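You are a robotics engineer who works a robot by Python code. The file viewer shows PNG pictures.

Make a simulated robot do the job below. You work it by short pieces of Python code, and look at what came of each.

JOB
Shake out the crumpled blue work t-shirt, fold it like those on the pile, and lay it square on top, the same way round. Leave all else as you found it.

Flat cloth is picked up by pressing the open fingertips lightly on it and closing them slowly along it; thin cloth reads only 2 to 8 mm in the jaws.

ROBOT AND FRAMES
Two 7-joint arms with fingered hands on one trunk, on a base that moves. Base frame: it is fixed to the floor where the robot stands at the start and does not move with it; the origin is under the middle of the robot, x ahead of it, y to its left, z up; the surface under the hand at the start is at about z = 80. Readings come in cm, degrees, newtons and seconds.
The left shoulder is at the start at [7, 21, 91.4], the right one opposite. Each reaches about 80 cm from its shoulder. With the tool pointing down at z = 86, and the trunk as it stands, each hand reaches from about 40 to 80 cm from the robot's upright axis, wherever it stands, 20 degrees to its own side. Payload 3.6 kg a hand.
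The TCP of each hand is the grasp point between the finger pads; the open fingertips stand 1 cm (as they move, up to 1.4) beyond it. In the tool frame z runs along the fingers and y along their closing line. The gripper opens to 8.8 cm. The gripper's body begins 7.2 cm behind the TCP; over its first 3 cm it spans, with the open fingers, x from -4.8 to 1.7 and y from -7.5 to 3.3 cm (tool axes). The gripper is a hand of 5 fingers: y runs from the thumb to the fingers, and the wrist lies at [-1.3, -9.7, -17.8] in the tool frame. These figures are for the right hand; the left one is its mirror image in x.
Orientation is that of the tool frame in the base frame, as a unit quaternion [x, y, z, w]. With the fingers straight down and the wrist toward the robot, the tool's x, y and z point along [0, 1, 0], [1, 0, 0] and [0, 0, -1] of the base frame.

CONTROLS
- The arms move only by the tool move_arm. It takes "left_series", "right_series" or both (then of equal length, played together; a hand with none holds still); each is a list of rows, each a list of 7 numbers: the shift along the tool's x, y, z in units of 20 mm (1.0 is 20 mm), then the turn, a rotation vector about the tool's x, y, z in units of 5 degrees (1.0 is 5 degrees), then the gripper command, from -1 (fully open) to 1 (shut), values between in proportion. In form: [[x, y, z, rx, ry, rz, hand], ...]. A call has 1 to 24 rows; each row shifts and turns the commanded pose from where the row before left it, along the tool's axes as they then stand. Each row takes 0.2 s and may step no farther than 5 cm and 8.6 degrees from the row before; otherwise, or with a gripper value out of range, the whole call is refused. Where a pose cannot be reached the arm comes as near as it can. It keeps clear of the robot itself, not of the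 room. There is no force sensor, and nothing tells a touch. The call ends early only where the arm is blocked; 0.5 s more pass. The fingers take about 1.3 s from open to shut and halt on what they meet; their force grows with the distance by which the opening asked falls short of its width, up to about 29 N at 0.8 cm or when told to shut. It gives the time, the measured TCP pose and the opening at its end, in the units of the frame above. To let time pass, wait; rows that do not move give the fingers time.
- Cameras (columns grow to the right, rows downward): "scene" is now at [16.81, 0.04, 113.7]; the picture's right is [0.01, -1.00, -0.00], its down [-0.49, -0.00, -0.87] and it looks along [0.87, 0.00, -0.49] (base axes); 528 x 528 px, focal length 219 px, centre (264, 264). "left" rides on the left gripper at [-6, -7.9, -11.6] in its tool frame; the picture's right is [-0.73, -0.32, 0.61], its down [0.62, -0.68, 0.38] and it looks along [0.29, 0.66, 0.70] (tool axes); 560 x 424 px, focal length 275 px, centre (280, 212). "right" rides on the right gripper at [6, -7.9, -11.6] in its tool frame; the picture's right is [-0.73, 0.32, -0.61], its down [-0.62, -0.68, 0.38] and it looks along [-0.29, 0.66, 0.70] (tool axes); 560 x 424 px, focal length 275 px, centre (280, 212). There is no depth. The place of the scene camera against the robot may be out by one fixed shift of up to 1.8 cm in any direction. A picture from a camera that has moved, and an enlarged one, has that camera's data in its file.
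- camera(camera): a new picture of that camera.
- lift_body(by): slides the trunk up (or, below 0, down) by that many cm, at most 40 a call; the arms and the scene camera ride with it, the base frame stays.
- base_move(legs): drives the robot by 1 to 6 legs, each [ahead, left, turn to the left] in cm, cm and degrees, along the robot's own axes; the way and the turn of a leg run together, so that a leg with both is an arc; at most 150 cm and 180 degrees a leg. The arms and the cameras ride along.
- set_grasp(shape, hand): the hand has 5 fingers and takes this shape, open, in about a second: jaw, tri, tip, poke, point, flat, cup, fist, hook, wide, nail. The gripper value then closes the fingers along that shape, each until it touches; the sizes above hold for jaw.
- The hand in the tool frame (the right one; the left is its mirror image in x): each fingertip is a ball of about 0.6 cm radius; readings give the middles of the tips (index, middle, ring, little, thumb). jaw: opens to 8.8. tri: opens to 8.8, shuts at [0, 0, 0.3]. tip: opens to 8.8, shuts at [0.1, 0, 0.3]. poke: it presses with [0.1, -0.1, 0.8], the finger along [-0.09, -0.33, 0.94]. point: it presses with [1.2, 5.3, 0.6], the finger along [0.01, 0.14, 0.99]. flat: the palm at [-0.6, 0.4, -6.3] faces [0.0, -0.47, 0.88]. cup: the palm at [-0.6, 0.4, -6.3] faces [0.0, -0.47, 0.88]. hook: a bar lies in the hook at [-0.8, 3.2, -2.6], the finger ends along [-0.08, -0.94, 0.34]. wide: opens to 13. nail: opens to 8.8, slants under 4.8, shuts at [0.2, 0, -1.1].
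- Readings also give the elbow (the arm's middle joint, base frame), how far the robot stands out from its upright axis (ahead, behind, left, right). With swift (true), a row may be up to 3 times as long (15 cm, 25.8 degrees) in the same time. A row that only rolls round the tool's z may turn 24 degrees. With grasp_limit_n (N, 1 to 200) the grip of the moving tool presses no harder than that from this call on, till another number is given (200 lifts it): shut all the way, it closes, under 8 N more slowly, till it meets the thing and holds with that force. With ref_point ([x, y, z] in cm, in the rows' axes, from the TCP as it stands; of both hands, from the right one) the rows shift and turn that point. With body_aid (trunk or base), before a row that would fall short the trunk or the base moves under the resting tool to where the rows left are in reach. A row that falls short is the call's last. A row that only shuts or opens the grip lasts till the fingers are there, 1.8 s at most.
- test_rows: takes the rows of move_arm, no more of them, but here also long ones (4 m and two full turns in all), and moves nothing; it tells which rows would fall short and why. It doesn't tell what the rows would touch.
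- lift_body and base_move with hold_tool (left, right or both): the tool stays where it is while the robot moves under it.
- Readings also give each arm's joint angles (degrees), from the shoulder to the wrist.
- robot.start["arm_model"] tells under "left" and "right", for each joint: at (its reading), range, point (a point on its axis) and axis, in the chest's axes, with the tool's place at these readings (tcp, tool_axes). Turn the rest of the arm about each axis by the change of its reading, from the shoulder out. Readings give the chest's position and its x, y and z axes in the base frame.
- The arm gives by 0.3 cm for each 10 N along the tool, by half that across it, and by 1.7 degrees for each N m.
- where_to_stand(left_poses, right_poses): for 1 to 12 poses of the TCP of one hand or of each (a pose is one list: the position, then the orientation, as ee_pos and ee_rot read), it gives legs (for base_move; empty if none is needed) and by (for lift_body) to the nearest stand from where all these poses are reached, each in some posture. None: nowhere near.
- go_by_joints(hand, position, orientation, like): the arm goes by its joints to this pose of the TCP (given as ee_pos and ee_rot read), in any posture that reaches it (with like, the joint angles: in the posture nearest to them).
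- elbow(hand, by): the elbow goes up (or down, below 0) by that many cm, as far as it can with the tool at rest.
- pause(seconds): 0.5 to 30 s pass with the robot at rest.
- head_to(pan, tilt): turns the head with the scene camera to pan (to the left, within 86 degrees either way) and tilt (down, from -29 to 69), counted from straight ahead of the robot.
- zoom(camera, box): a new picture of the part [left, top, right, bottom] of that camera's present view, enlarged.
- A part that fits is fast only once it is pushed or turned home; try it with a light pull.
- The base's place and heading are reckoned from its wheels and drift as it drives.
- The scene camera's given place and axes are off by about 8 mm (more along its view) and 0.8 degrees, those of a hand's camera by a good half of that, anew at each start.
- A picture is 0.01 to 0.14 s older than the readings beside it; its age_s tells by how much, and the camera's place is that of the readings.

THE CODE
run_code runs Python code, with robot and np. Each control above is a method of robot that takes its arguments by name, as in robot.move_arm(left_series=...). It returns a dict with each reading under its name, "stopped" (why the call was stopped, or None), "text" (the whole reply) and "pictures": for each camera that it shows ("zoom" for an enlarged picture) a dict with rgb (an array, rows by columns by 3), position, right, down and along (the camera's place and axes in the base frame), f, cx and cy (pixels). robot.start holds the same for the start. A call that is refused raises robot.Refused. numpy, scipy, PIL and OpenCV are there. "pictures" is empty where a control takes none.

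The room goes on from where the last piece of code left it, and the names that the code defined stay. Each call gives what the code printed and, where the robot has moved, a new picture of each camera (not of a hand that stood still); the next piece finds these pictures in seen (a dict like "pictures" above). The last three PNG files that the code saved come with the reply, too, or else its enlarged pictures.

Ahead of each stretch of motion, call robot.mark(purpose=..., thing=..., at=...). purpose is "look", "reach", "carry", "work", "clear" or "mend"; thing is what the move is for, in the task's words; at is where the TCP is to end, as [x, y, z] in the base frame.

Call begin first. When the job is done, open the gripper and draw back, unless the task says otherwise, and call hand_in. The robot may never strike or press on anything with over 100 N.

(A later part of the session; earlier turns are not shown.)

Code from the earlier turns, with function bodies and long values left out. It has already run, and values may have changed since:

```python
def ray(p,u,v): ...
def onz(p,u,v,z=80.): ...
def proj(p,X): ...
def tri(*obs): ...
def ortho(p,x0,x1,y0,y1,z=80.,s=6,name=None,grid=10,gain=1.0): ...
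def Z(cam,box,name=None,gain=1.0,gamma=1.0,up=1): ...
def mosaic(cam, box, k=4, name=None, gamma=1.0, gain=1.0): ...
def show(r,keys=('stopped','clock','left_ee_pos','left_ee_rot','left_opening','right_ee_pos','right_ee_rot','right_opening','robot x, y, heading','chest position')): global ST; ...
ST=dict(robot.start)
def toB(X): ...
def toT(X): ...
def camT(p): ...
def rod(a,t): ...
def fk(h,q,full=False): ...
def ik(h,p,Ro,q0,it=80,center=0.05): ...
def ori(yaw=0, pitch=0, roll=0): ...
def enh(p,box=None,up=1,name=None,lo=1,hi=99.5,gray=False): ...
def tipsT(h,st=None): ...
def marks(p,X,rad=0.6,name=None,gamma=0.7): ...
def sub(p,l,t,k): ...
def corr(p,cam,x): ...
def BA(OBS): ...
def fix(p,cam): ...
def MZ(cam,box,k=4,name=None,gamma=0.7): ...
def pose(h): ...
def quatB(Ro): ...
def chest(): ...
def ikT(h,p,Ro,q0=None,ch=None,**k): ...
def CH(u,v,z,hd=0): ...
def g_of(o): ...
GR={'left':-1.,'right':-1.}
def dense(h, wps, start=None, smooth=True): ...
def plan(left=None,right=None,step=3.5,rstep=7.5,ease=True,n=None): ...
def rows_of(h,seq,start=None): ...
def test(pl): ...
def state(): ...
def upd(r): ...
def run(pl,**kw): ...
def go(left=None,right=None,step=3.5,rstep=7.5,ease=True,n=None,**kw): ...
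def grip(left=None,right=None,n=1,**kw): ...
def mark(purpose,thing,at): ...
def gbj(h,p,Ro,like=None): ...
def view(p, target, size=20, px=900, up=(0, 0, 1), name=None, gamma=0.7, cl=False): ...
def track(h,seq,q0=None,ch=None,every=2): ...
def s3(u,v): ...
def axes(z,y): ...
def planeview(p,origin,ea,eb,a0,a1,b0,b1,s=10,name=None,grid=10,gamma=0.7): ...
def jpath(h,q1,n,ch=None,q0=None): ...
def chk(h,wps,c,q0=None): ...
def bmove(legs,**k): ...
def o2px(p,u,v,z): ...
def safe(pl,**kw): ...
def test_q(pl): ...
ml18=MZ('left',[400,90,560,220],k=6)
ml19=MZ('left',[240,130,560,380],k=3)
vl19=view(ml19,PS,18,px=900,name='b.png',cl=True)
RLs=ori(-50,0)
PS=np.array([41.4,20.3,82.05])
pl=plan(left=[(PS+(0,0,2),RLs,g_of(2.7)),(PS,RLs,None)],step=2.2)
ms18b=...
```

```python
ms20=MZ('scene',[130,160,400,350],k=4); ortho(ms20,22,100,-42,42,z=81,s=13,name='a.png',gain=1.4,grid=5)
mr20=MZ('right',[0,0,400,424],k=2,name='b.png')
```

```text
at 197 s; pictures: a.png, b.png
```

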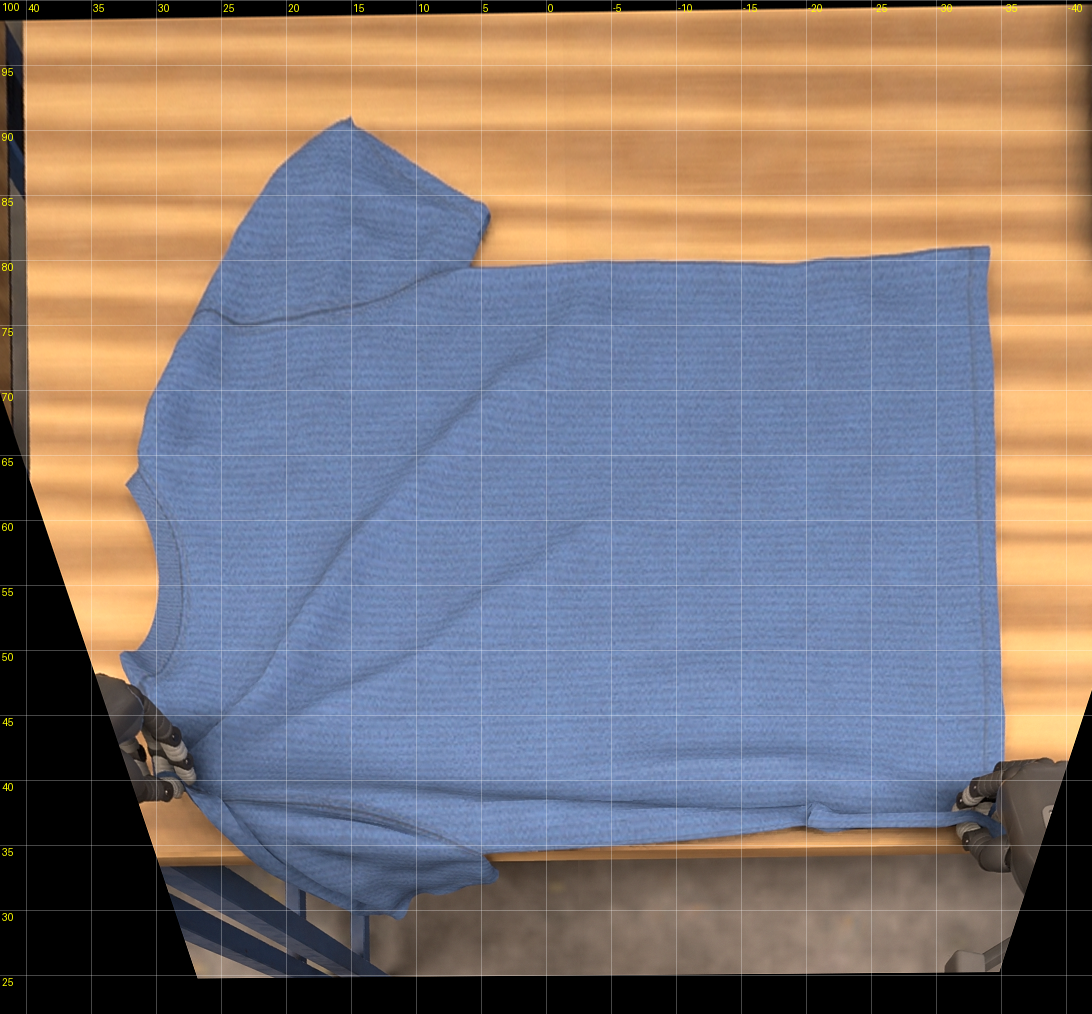

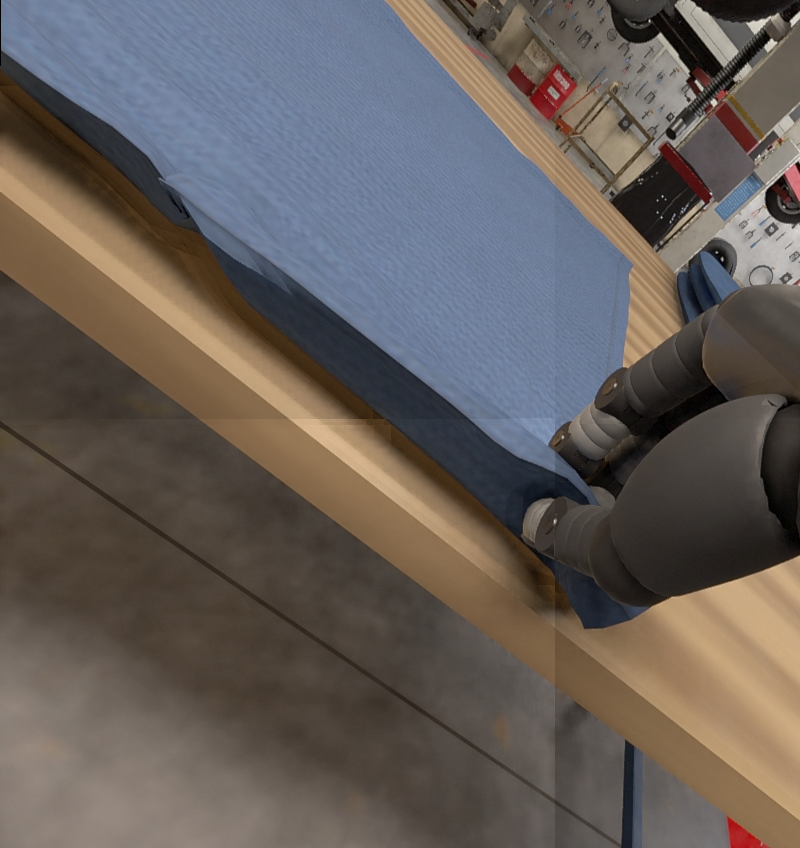

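```python
pl=plan(left=[((39.3,26.2,88),ori(-5,0),1),((43.5,26,89.5),ori(0,0),1),((47,26.2,87),ori(5,0),1),((48,26.4,83.8),ori(8,0),1)],
        right=[((38.8,-32.2,88),ori(5,5),1),((44.5,-32.2,91),ori(3,-5),1),((50,-32.1,87.5),ori(0,-10),1),((51.6,-32,83.3),ori(0,-10),1)],step=2)
track('right',pl['right'],every=3);track('left',pl['left'],every=4)
mark('work','blue t-shirt: fold the near side in',(48,26.4,83.8))
if safe(pl):
    state()
    ms20=MZ('scene',[130,160,400,350],k=4); ortho(ms20,22,100,-42,42,z=81.5,s=13,name='a.png',gain=1.4,grid=5)
```

```text
r 0 [ 37. -32.  83.] [ 12.  86. -63. 140. -21. -50.  98.] 0.0 0.0
r 3 [ 39. -32.  88.] [ 26.  86. -53. 142.  27. -55.  69.] 0.0 0.0
r 6 [ 44. -32.  91.] [ 38.  74. -47. 131.  49. -70.  53.] 0.0 0.0
r 9 [ 49. -32.  89.] [ 43.  63. -49. 117.  51. -76.  46.] 0.0 0.0
r 12 [ 51. -32.  84.] [ 42.  56. -52. 106.  47. -72.  43.] 0.0 0.0
r 13 [ 52. -32.  83.] [ 42.  56. -52. 105.  47. -71.  43.] 0.0 0.0
l 0 [38. 26. 85.] [ 11.  92. -44. 134.  32. -41.  61.] 0.0 0.0
l 4 [40. 26. 89.] [ 16.  91. -38. 136.  41. -51.  61.] 0.0 0.0
l 8 [45. 26. 89.] [ 22.  76. -35. 128.  43. -64.  55.] 0.0 0.0
l 12 [48. 26. 85.] [ 22.  67. -38. 119.  35. -65.  56.] 0.0 0.0
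l 13 [48. 26. 84.] [ 21.  67. -38. 119.  34. -65.  57.] 0.0 0.0
left [48.04 26.39 83.75] z [ 0.01 -0.01 -1.  ] y [0.99 0.14 0.01] open 0.26 q [20, 67, -38, 118, 33, -63, 57] elbow [ 14.25  43.82 104.23]
right [ 51.54 -32.16  83.35] z [-0.17 -0.01 -0.99] y [ 0.99 -0.   -0.17] open 0.27 q [47, 57, -59, 106, 47, -69, 46] elbow [ 21.41 -50.83 104.45]
chest [  0.59  -5.13 116.  ] hd -0.2 t 200.7
at 201 s; pictures: scene, right, left, a.png
```

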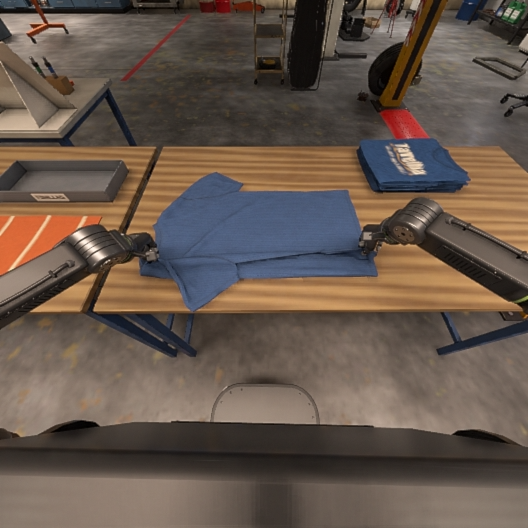

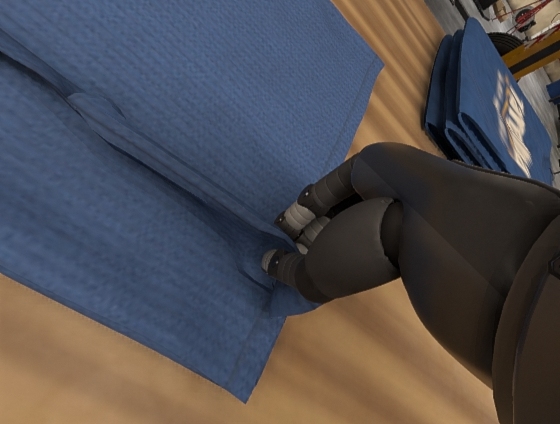

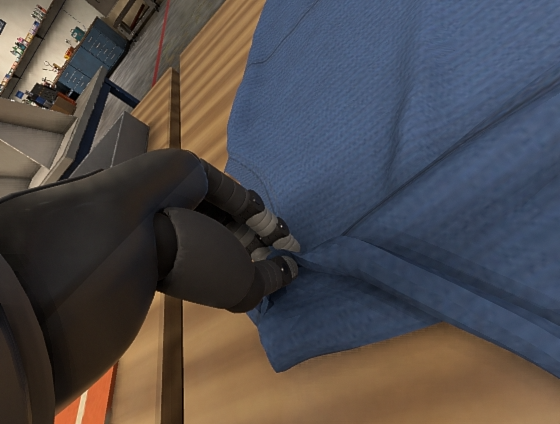

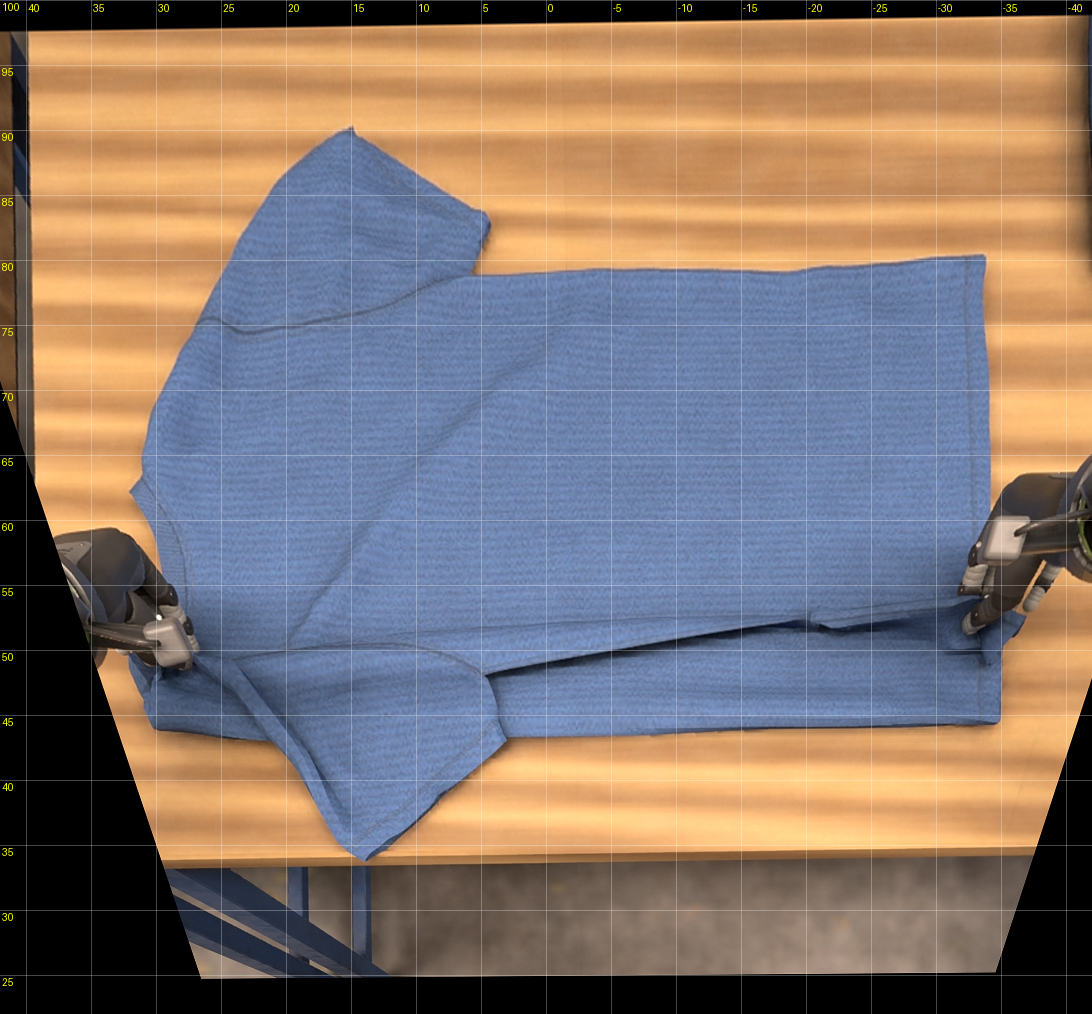

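```python
p0,R0=pose('left');pd=np.array([48.4,26.4,82.9])
RLs=ori(-5,0);PS=np.array([36.5,13.9,81.45])
seq=[(pd,R0,1),(pd+(.3,0,0),R0,0.6),(pd+(.8,0,.3),R0,0.4),(pd+(1,0,2),R0,0.3)]
mark('reach','near sleeve of the blue t-shirt',PS)
if safe({'left':seq}):
    safe(plan(left=[((47,24,88.5),None,0.1),((39,16,88),RLs,g_of(5)),(PS+(0,0,3.5),RLs,None)],step=3));state()
    ml21=MZ('left',[240,130,560,424],k=3); vl21=view(ml21,PS,16,px=800,name='b.png',cl=True)
    ms21=MZ('scene',[130,200,270,330],k=6); ortho(ms21,30,65,0,36,z=81,s=22,name='a.png',gain=1.4,grid=5)
```

```text
NOT RUN: 9 left hand would fall short: row 8 (row 8: joint 4, 6 at its end (1 is at the shoulder); short by 2.5 cm and 0.0 degrees; the last pose is in reach with the trunk moved by 5.0 cm; with body_aid the robot looks for a place from which the rows are in reach)
left fingertips at the last pose, as now bent (base frame): [[35.5, 20.0, 84.6], [35.4, 21.4, 84.6], [35.3, 22.8, 84.9], [35.3, 24.1, 85.9], [31.2, 20.1, 84.5]]
left [49.36 26.62 84.99] z [-0.   -0.01 -1.  ] y [ 0.99  0.14 -0.  ] open 2.77 q [24, 65, -37, 116, 36, -66, 54] elbow [ 15.17  43.13 104.01]
right [ 51.54 -32.12  83.3 ] z [-0.17 -0.01 -0.99] y [ 0.99 -0.01 -0.17] open 0.27 q [47, 57, -59, 106, 47, -69, 46] elbow [ 21.41 -50.83 104.45]
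chest [  0.6   -5.12 115.99] hd -0.2 t 202.1
at 202 s; pictures: scene, left, b.png, a.png
```

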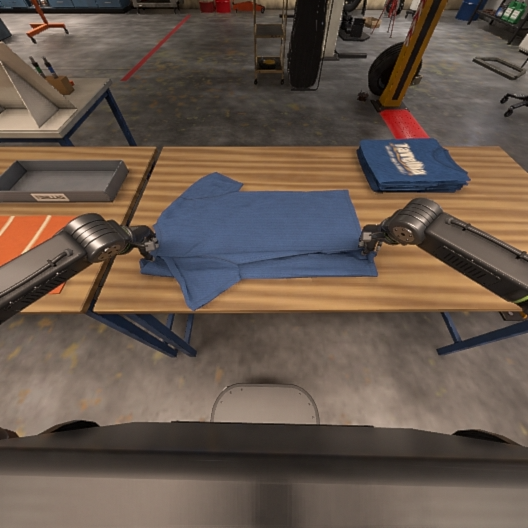

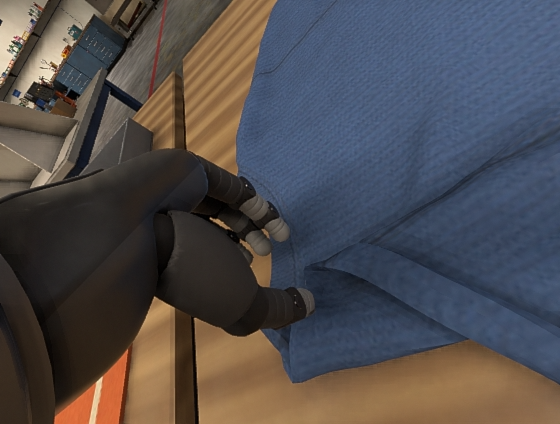

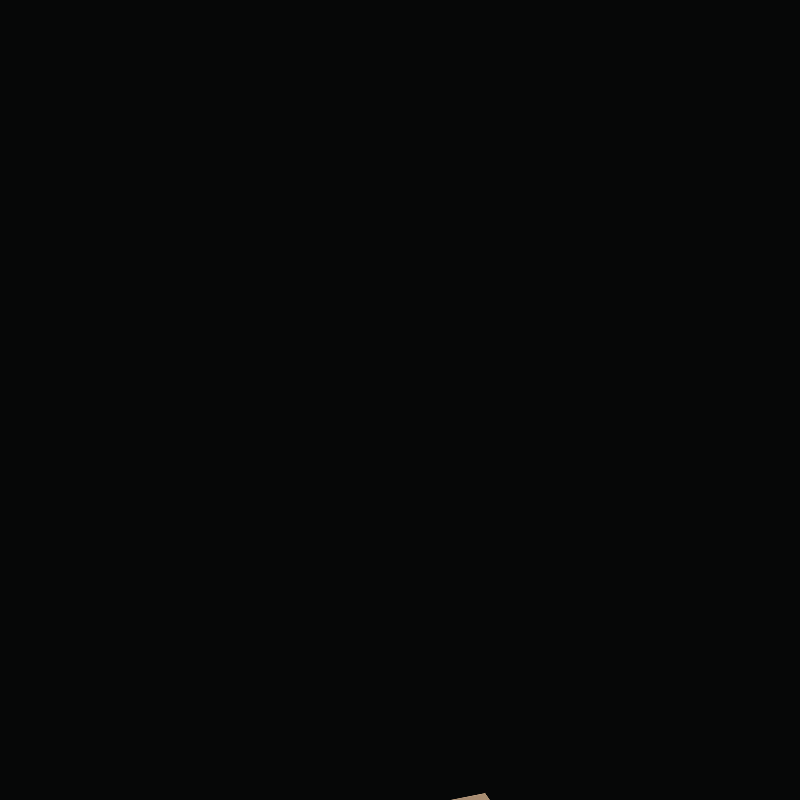

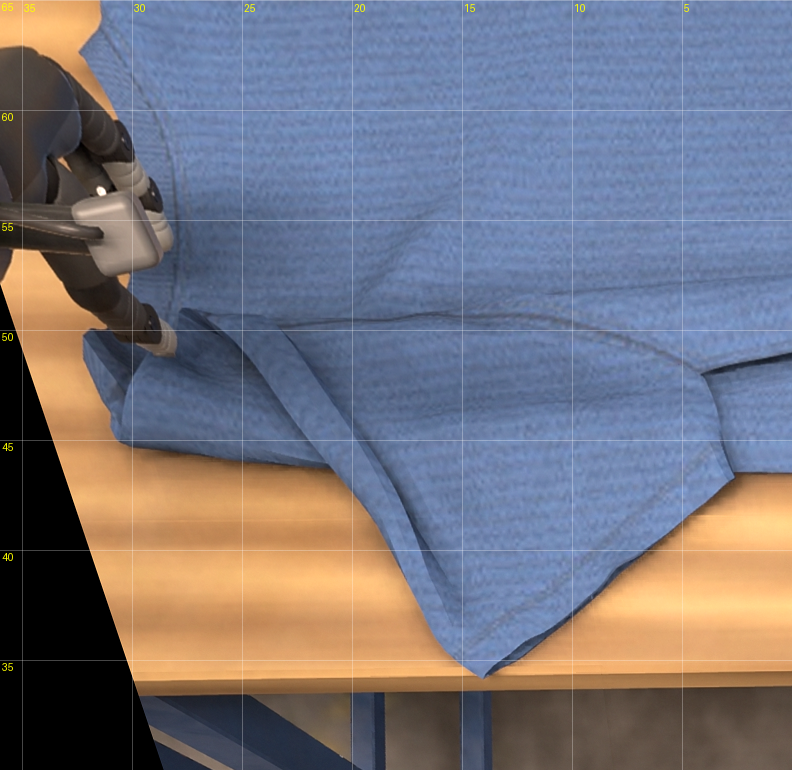

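```python
RLs=ori(-42,0);PS=np.array([37.3,14.6,81.4])
pl=plan(left=[((47,24.5,88.5),ori(-8,0),0.1),((39.5,17,87),ori(-38,0),g_of(4.5)),(PS+(0,0,2),RLs,None),(PS,RLs,None)],step=3)
track('left',pl['left'],every=3)
if safe(pl):
    state();print(tipsT('left'))
    run({'left':[(PS,RLs,g) for g in(0.1,0.3,0.5,0.7,0.9,1,1)]},grasp_limit_n=14);print(ST['left_opening'],ST['left_fingertips'])
    ml21=MZ('left',[200,130,480,380],k=3); vl21=view(ml21,PS,12,px=800,name='b.png')
```

```text
l 0 [49. 26. 86.] [ 25.  68. -37. 118.  39. -65.  51.] 0.0 0.0
l 3 [45. 23. 88.] [ 24.  75. -38. 126.  51. -56.  35.] 0.0 0.0
l 6 [40. 17. 87.] [ 21.  77. -42. 134.  56. -50.  19.] 0.0 0.0
l 9 [37. 15. 81.] [ 16.  71. -47. 132.  45. -46.  19.] 0.0 0.0
left [37.42 14.59 81.35] z [ 0.    0.01 -1.  ] y [ 0.74 -0.67 -0.  ] open 4.35 q [15, 70, -46, 132, 44, -46, 18] elbow [ 12.65  44.25 104.63]
right [ 51.54 -32.12  83.3 ] z [-0.17 -0.01 -0.99] y [ 0.99 -0.01 -0.17] open 0.27 q [47, 57, -59, 105, 47, -69, 46] elbow [ 21.41 -50.83 104.45]
chest [  0.58  -5.14 116.  ] hd -0.2 t 204.5
[[39.2  12.4  81.06]
 [40.12 13.37 81.12]
 [41.1  14.37 81.37]
 [42.1  15.18 82.34]
 [35.37 16.45 80.98]]
1.2 [[-0.48, 1.0, 0.18], [0.94, 1.1, 0.17], [2.26, 0.72, 0.06], [3.62, 0.91, -1.03], [-0.22, -0.16, -0.09]]
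at 207 s; pictures: scene, left, b.png
```

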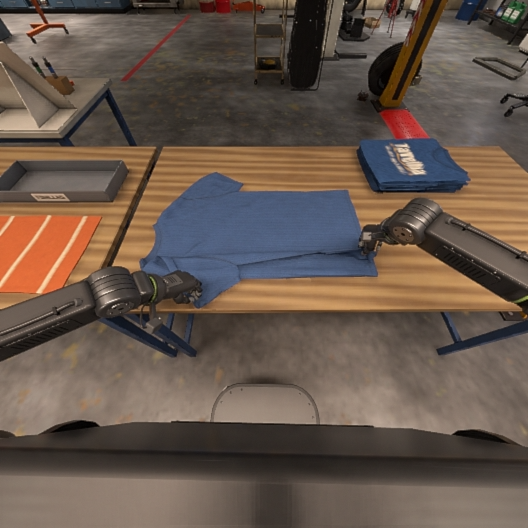

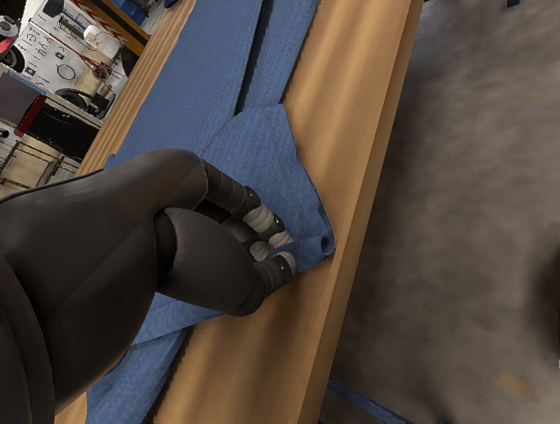

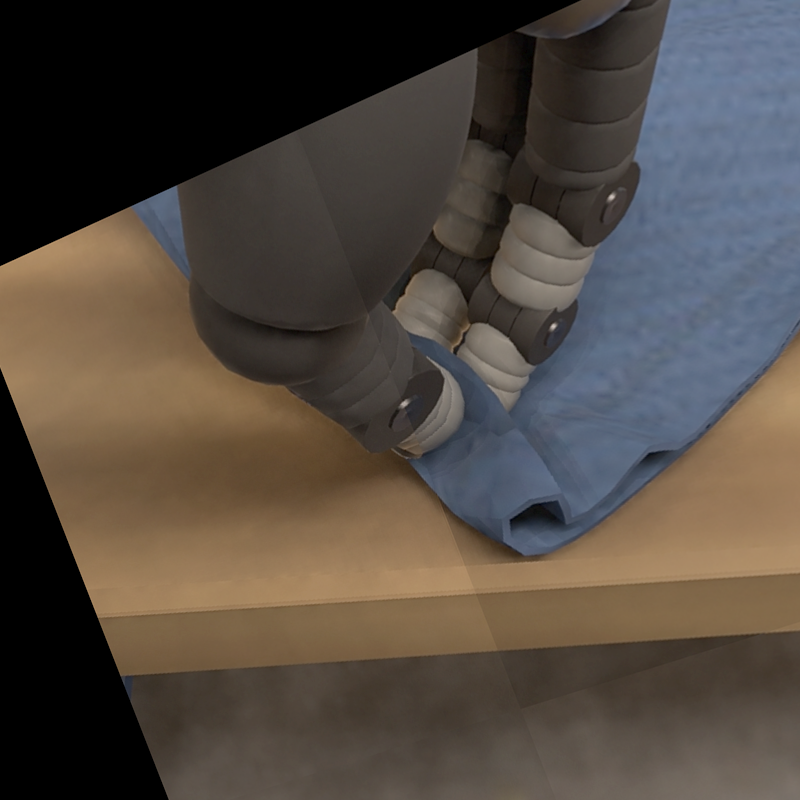

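```python
PE=np.array([60.8,15.6,83.2])
pl=plan(left=[((39.5,15,88),ori(-42,0),1),((48,15.5,93),ori(-25,0),1),((56.5,15.6,90),ori(-5,0),1),(PE,ori(10,-5),1)],step=2.5)
track('left',pl['left'],every=4)
mark('work','blue t-shirt: fold the near sleeve across',PE)
if safe(pl):
    state()
    ms22=MZ('scene',[130,160,400,330],k=4); ortho(ms22,30,100,-42,42,z=81.3,s=13,name='a.png',gain=1.4,grid=5)
```

```text
l 0 [37. 15. 83.] [ 16.  72. -46. 134.  46. -47.  19.] 0.0 0.0
l 4 [42. 15. 91.] [ 30.  69. -40. 133.  58. -62.  22.] 0.0 0.0
l 8 [52. 16. 92.] [ 42.  53. -42. 118.  49. -76.  32.] 0.0 0.0
l 12 [59. 16. 87.] [ 46.  38. -46.  96.  34. -78.  44.] 0.0 0.0
l 14 [61. 16. 83.] [ 46.  34. -48.  87.  30. -77.  47.] 0.0 0.0
left [60.89 15.52 83.39] z [-0.08 -0.01 -1.  ] y [ 0.98  0.17 -0.08] open 0.84 q [54, 38, -61, 87, 36, -72, 55] elbow [ 28.91  32.95 102.36]
right [ 51.54 -32.16  83.32] z [-0.17  0.   -0.99] y [ 0.99 -0.01 -0.17] open 0.27 q [46, 58, -59, 106, 47, -68, 46] elbow [ 21.66 -51.07 104.52]
chest [  0.57  -5.15 116.08] hd -0.2 t 210.7
at 211 s; pictures: scene, left, a.png
```

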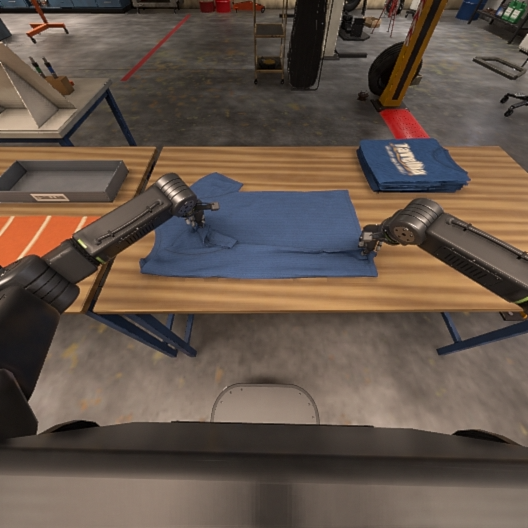

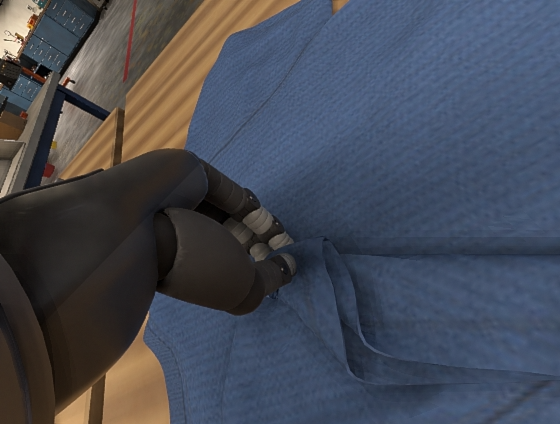

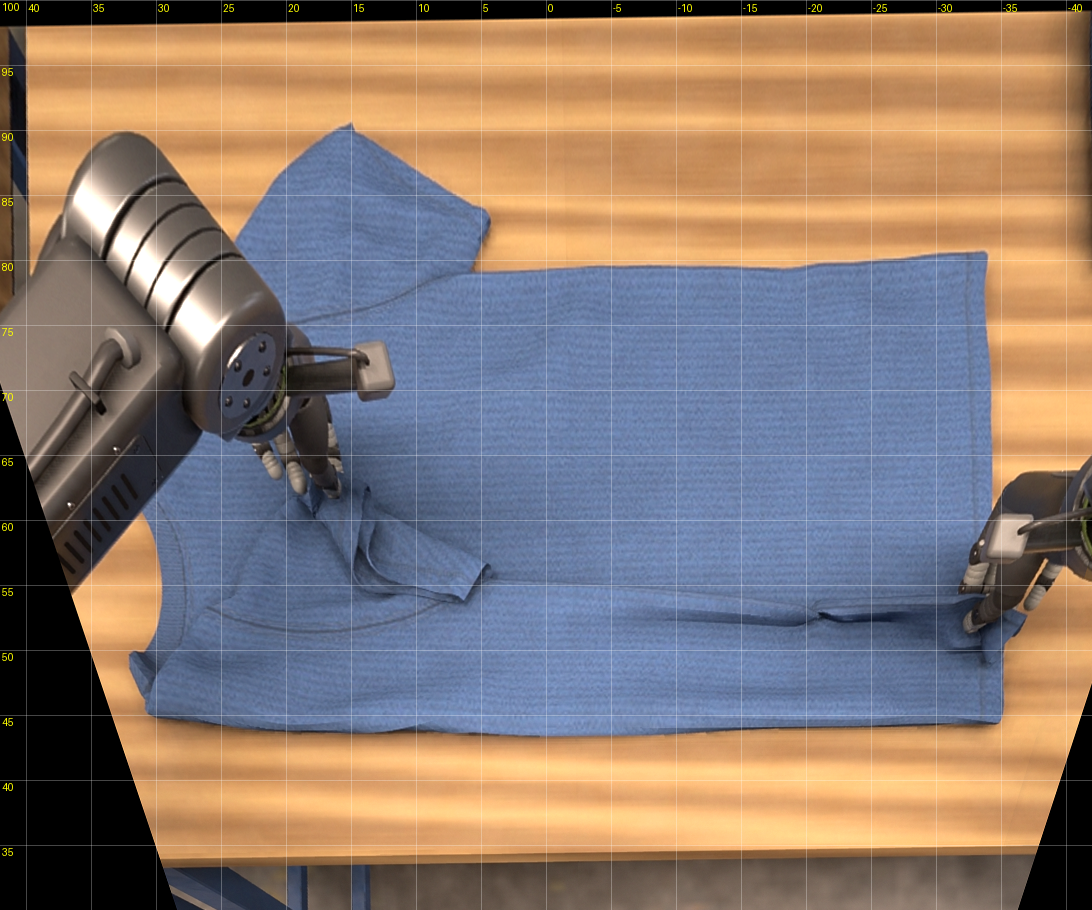

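```python
pl={}
for h in('left','right'):
    p0,R0=pose(h);p0=p0.copy();p0[2]=83.2
    pl[h]=[(p0,R0,0.7),(p0+(.5,0,0),R0,0.4),(p0+(1.5,0,0),R0,0.3),(p0+(3,0,0),R0,0.3),(p0+(4.5,0,.5),R0,0.3),(p0+(5.5,.5,2.5),R0,0.2)]
pl['left']+=[(np.array([65.5,18.5,88.]),ori(8,0),0),(np.array([65,21,89.]),ori(4,0),-.1),(np.array([64.5,22,89.]),ori(0,0),-.2)]
pl['right']+=[(np.array([59.5,-31.5,88.]),ori(0,-5),0),(np.array([62.5,-31,89.]),ori(0,0),-.1),(np.array([64,-31,89.]),ori(0,0),-.2)]
mark('clear','near side of the blue t-shirt',(64.5,22,89))
if safe(pl):
    mark('reach','far side of the blue t-shirt',(75,24,82))
    bmove([[10,0,0]]);state()
    ms23=MZ('scene',[90,170,440,380],k=3); ortho(ms23,30,100,-42,42,z=81,s=13,name='a.png',gain=1.4,grid=5)
```

```text
base [10.17 -5.13] dt 2.0 
left [74.53 22.07 88.95] z [ 0.  0. -1.] y [1.   0.01 0.  ] open 5.22 q [59, 45, -58, 83, 47, -63, 35] elbow [ 38.23  36.15 105.15]
right [ 74.09 -30.93  88.94] z [-0.01 -0.   -1.  ] y [ 1.    0.   -0.01] open 5.54 q [58, 43, -57, 84, 45, -66, 35] elbow [ 38.41 -45.68 104.8 ]
chest [ 10.65  -5.04 115.79] hd -0.1 t 215.5
at 216 s; pictures: scene, right, left, a.png
```

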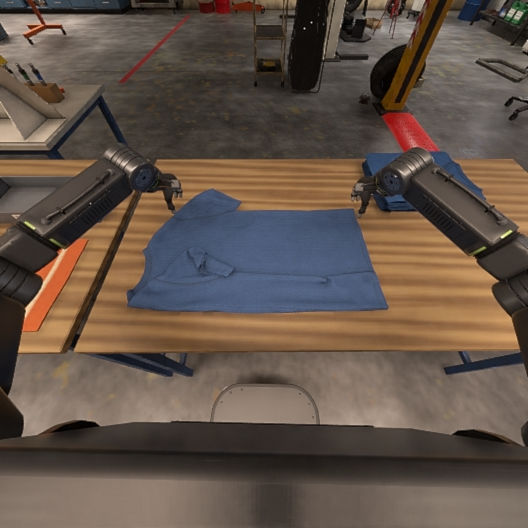

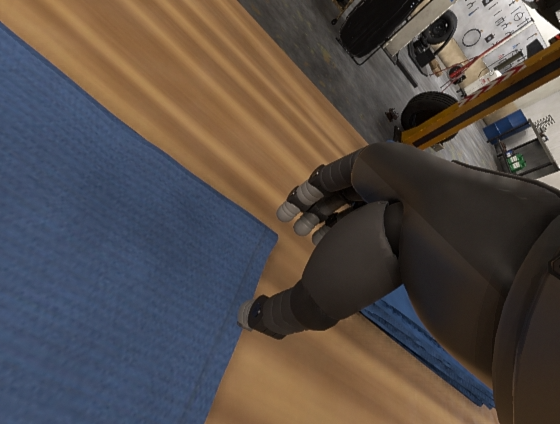

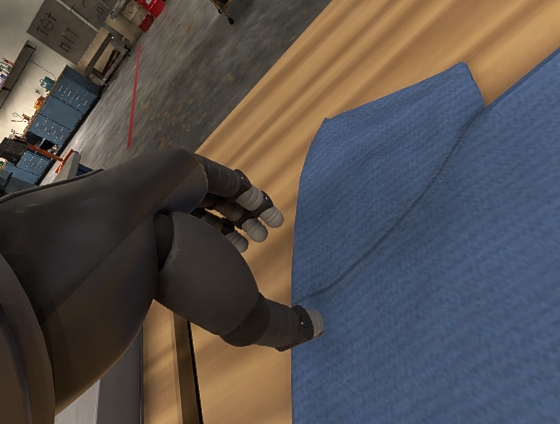

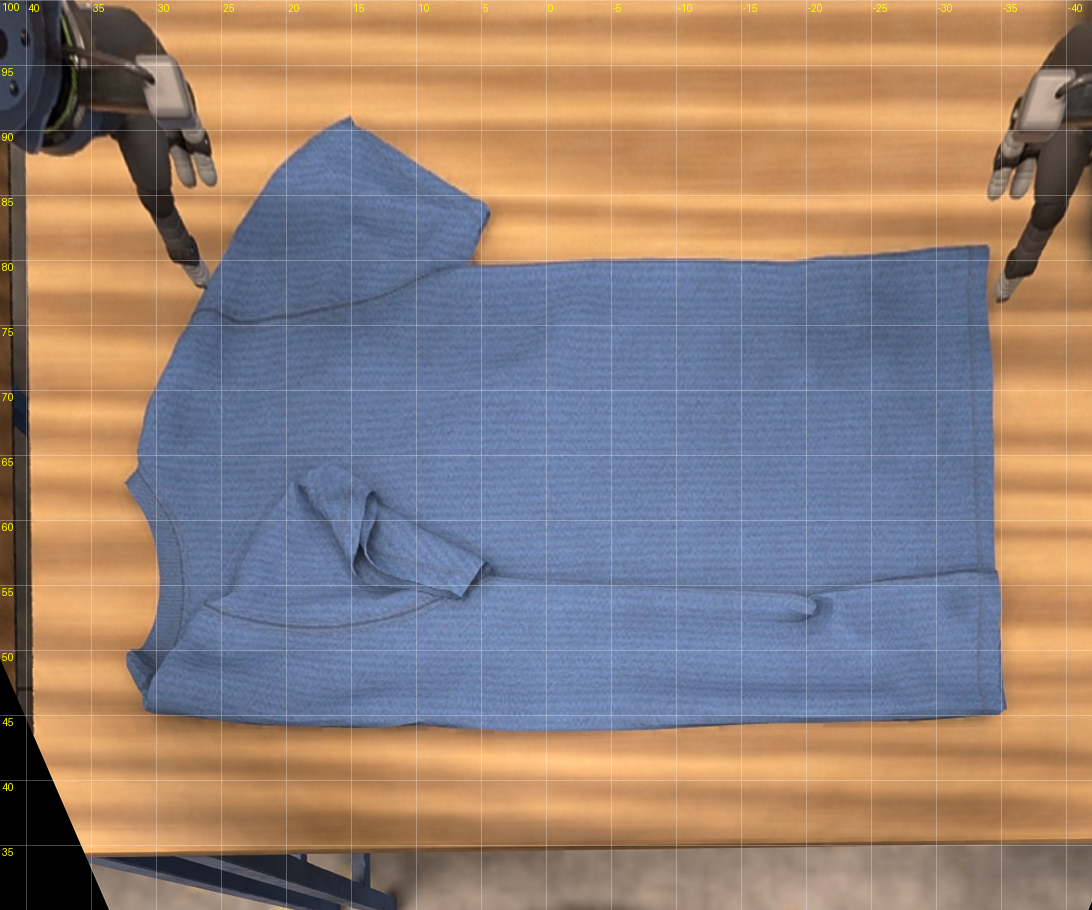

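```python
S={k:fix(v,k) for k,v in seen.items()}
print('B',onz(S['right'],277,235,80.9),'shoulder',onz(S['left'],297,301,80.9),'tip',onz(S['left'],326,118,80.9),'armpit',onz(S['left'],486,108,80.9))
PLs=np.array([75.4,23.6,81.45]);PRs=np.array([78.9,-30.4,81.4]);RLs=ori(0,0);RRs=ori(0,0)
pl=plan(left=[(PLs+(0,0,3),RLs,g_of(5.5)),(PLs,RLs,None)],right=[(PRs+(0,0,3),RRs,g_of(5.5)),(PRs,RRs,None)],step=2.5)
track('left',pl['left'],every=9);track('right',pl['right'],every=9)
if safe(pl):
    state();print(tipsT('left'),tipsT('right'))
```

```text
B [ 81.44 -33.93  80.9 ] shoulder [76.25 26.46 80.9 ] tip [91.24 14.86 80.9 ] armpit [79.78  6.64 80.9 ]
l 0 [75. 22. 89.] [ 59.  45. -59.  82.  48. -63.  35.] 0.0 0.0
l 5 [75. 24. 81.] [ 54.  42. -60.  72.  46. -53.  31.] 0.0 0.0
r 0 [ 75. -31.  89.] [ 59.  42. -58.  81.  46. -65.  34.] 0.0 0.0
r 5 [ 79. -30.  81.] [ 58.  31. -60.  60.  44. -52.  28.] 0.0 0.0
left [75.33 23.71 81.51] z [ 0.  0. -1.] y [1.   0.01 0.  ] open 5.43 q [53, 42, -59, 73, 45, -53, 31] elbow [ 37.64  34.47 102.89]
right [ 78.89 -30.43  81.39] z [-0.  0. -1.] y [ 1.  0. -0.] open 5.72 q [57, 31, -58, 60, 43, -53, 27] elbow [ 40.8  -40.16 102.47]
chest [ 10.7   -5.02 115.79] hd -0.1 t 217.2
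[[78.63 23.22 81.27]
 [78.72 24.68 81.15]
 [78.59 26.02 81.44]
 [78.9  27.33 82.57]
 [71.93 23.72 81.21]] [[ 82.16 -29.96  81.03]
 [ 82.14 -31.46  81.01]
 [ 82.27 -32.79  81.2 ]
 [ 82.03 -33.89  82.25]
 [ 75.5  -30.44  81.13]]
at 217 s; pictures: scene, right, left
```

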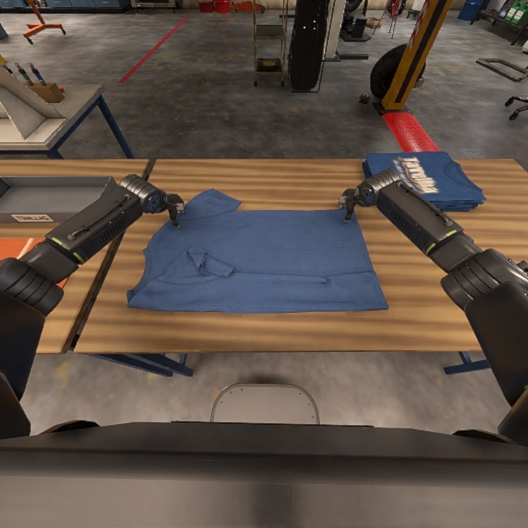

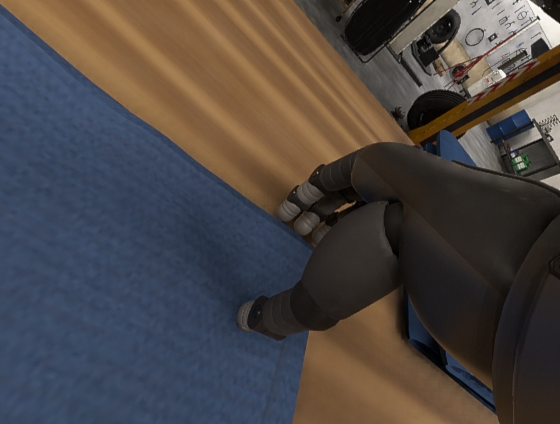

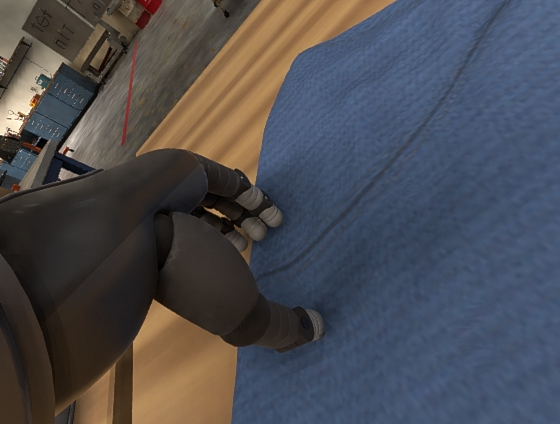

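```python
PLs[2]=81.1;PRs[2]=81.1
gs=[GR['left'],GR['left'],-.05,.15,.35,.55,.75,.95,1,1]
run({'left':[(PLs,RLs,g) for g in gs],'right':[(PRs,RRs,g) for g in gs]},grasp_limit_n=14);state();print(ST['left_fingertips'],ST['right_fingertips'])
a=MZ('left',[200,130,480,380],k=3); view(a,PLs,13,px=700,name='a.png')
a=MZ('right',[80,130,360,380],k=3); view(a,PRs,13,px=700,name='b.png');
```

```text
left [75.27 23.6  81.13] z [ 0.  0. -1.] y [ 1. -0.  0.] open 0.71 q [53, 42, -59, 72, 45, -52, 30] elbow [ 37.94  34.49 102.41]
right [ 78.83 -30.37  81.16] z [ 0.01 -0.   -1.  ] y [1.   0.   0.01] open 0.85 q [57, 31, -58, 60, 43, -52, 27] elbow [ 40.93 -40.01 102.05]
chest [ 10.63  -5.04 115.8 ] hd -0.1 t 220.4
[[-0.52, 0.86, 0.3], [1.07, 0.92, 0.3], [2.35, 0.56, 0.03], [3.69, 0.67, -0.98], [-0.2, -0.38, 0.01]] [[0.55, 0.94, 0.29], [-0.93, 0.9, 0.25], [-2.3, 0.69, 0.07], [-3.63, 0.64, -1.0], [0.11, -0.38, 0.07]]
at 220 s; pictures: scene, right, left, a.png, b.png
```

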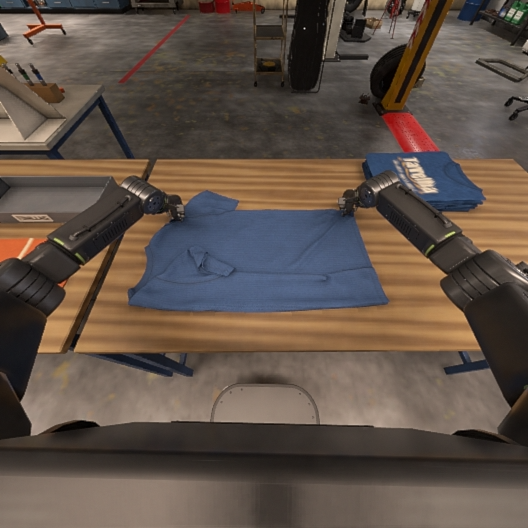

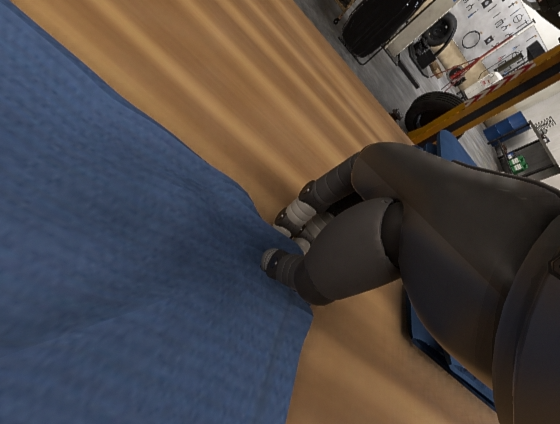

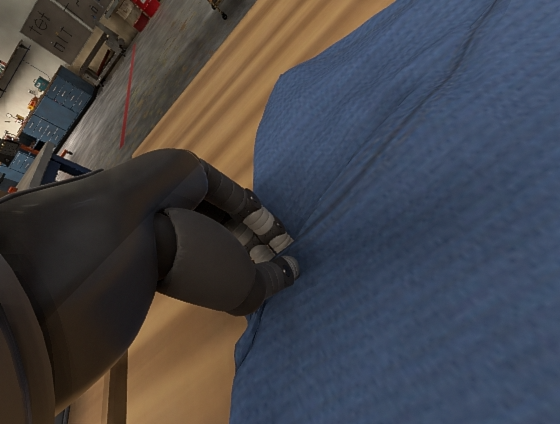

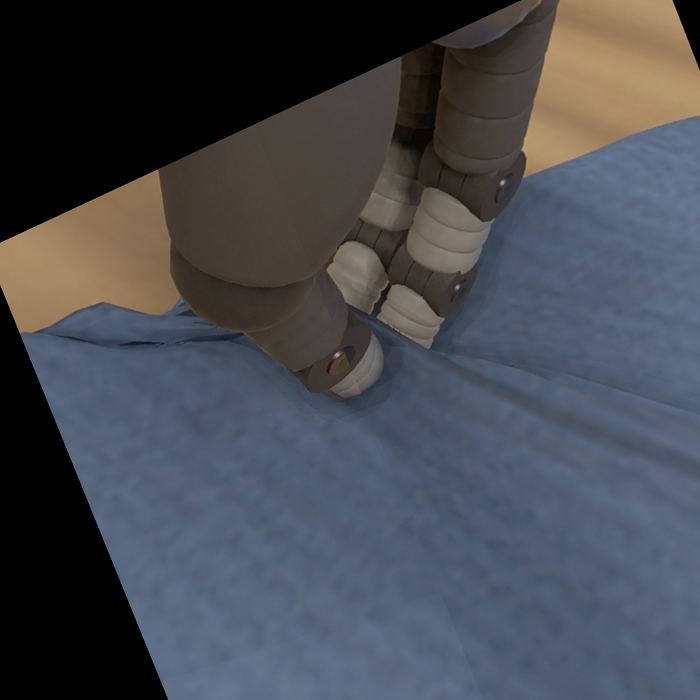

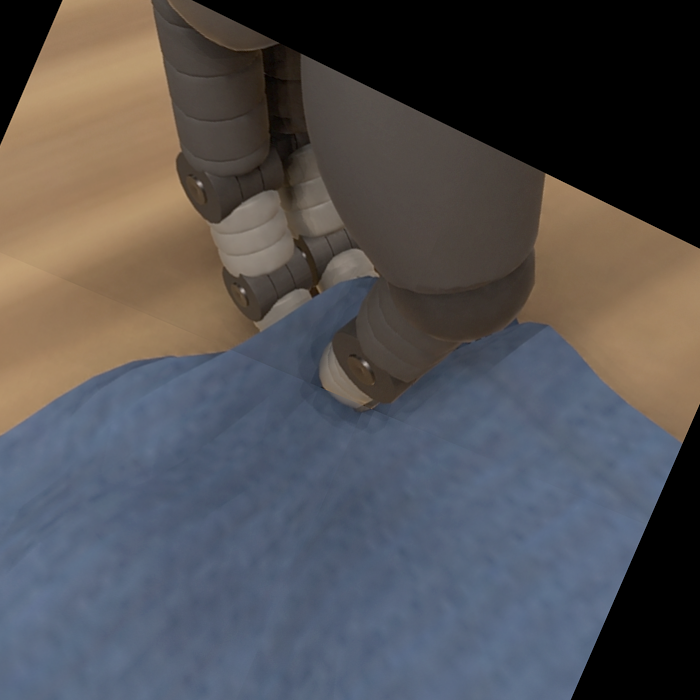

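```python
ms24=MZ('scene',[90,170,440,380],k=3); ortho(ms24,30,100,-42,42,z=81,s=13,name='a.png',gain=1.4,grid=5)
```

```text
at 220 s; pictures: a.png
```

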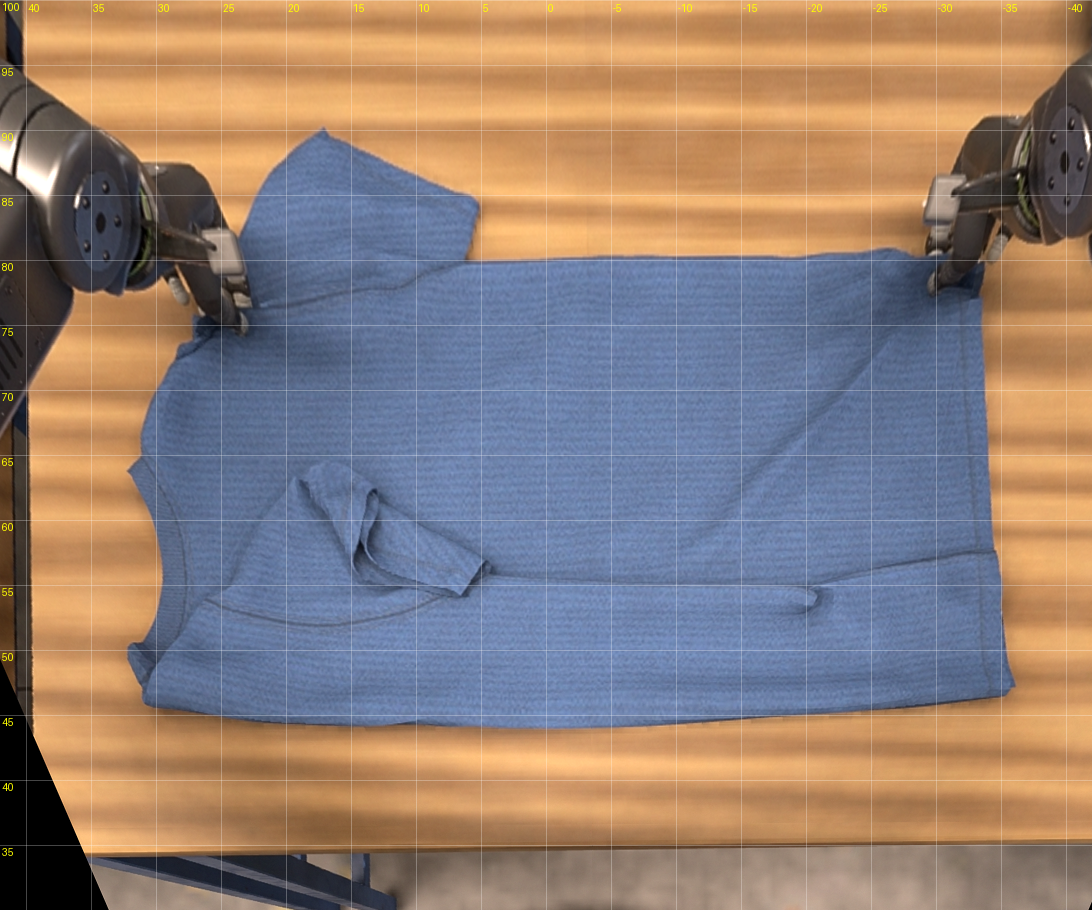

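```python
pl=plan(left=[((74.6,23.7,85),ori(0,3),1),((70.5,23.9,87.5),ori(0,8),1),((67,23.9,86),ori(0,10),1),((66,23.9,83.3),ori(0,10),1)],
        right=[((78,-30.5,86),ori(0,3),1),((72.5,-30.7,89),ori(0,8),1),((67.5,-30.7,87),ori(0,10),1),((65.6,-30.7,83.3),ori(0,10),1)],step=2)
mark('work','blue t-shirt: fold the far side in',(66,23.9,83.3))
if safe(pl):
    state()
    ms25=MZ('scene',[90,170,440,380],k=3); ortho(ms25,30,100,-42,42,z=81.3,s=13,name='a.png',gain=1.4,grid=5)
```

```text
left [66.1  23.77 83.37] z [ 0.17  0.   -0.99] y [ 0.99 -0.    0.17] open 0.49 q [38, 60, -56, 106, 27, -50, 55] elbow [ 29.25  41.6  103.51]
right [ 65.6  -30.69  83.26] z [ 0.17 -0.01 -0.99] y [ 0.99 -0.    0.17] open 0.83 q [38, 55, -56, 108, 23, -56, 56] elbow [ 30.4  -50.41 101.85]
chest [ 10.48  -5.13 116.01] hd -0.1 t 223.4
at 224 s; pictures: scene, right, left, a.png
```

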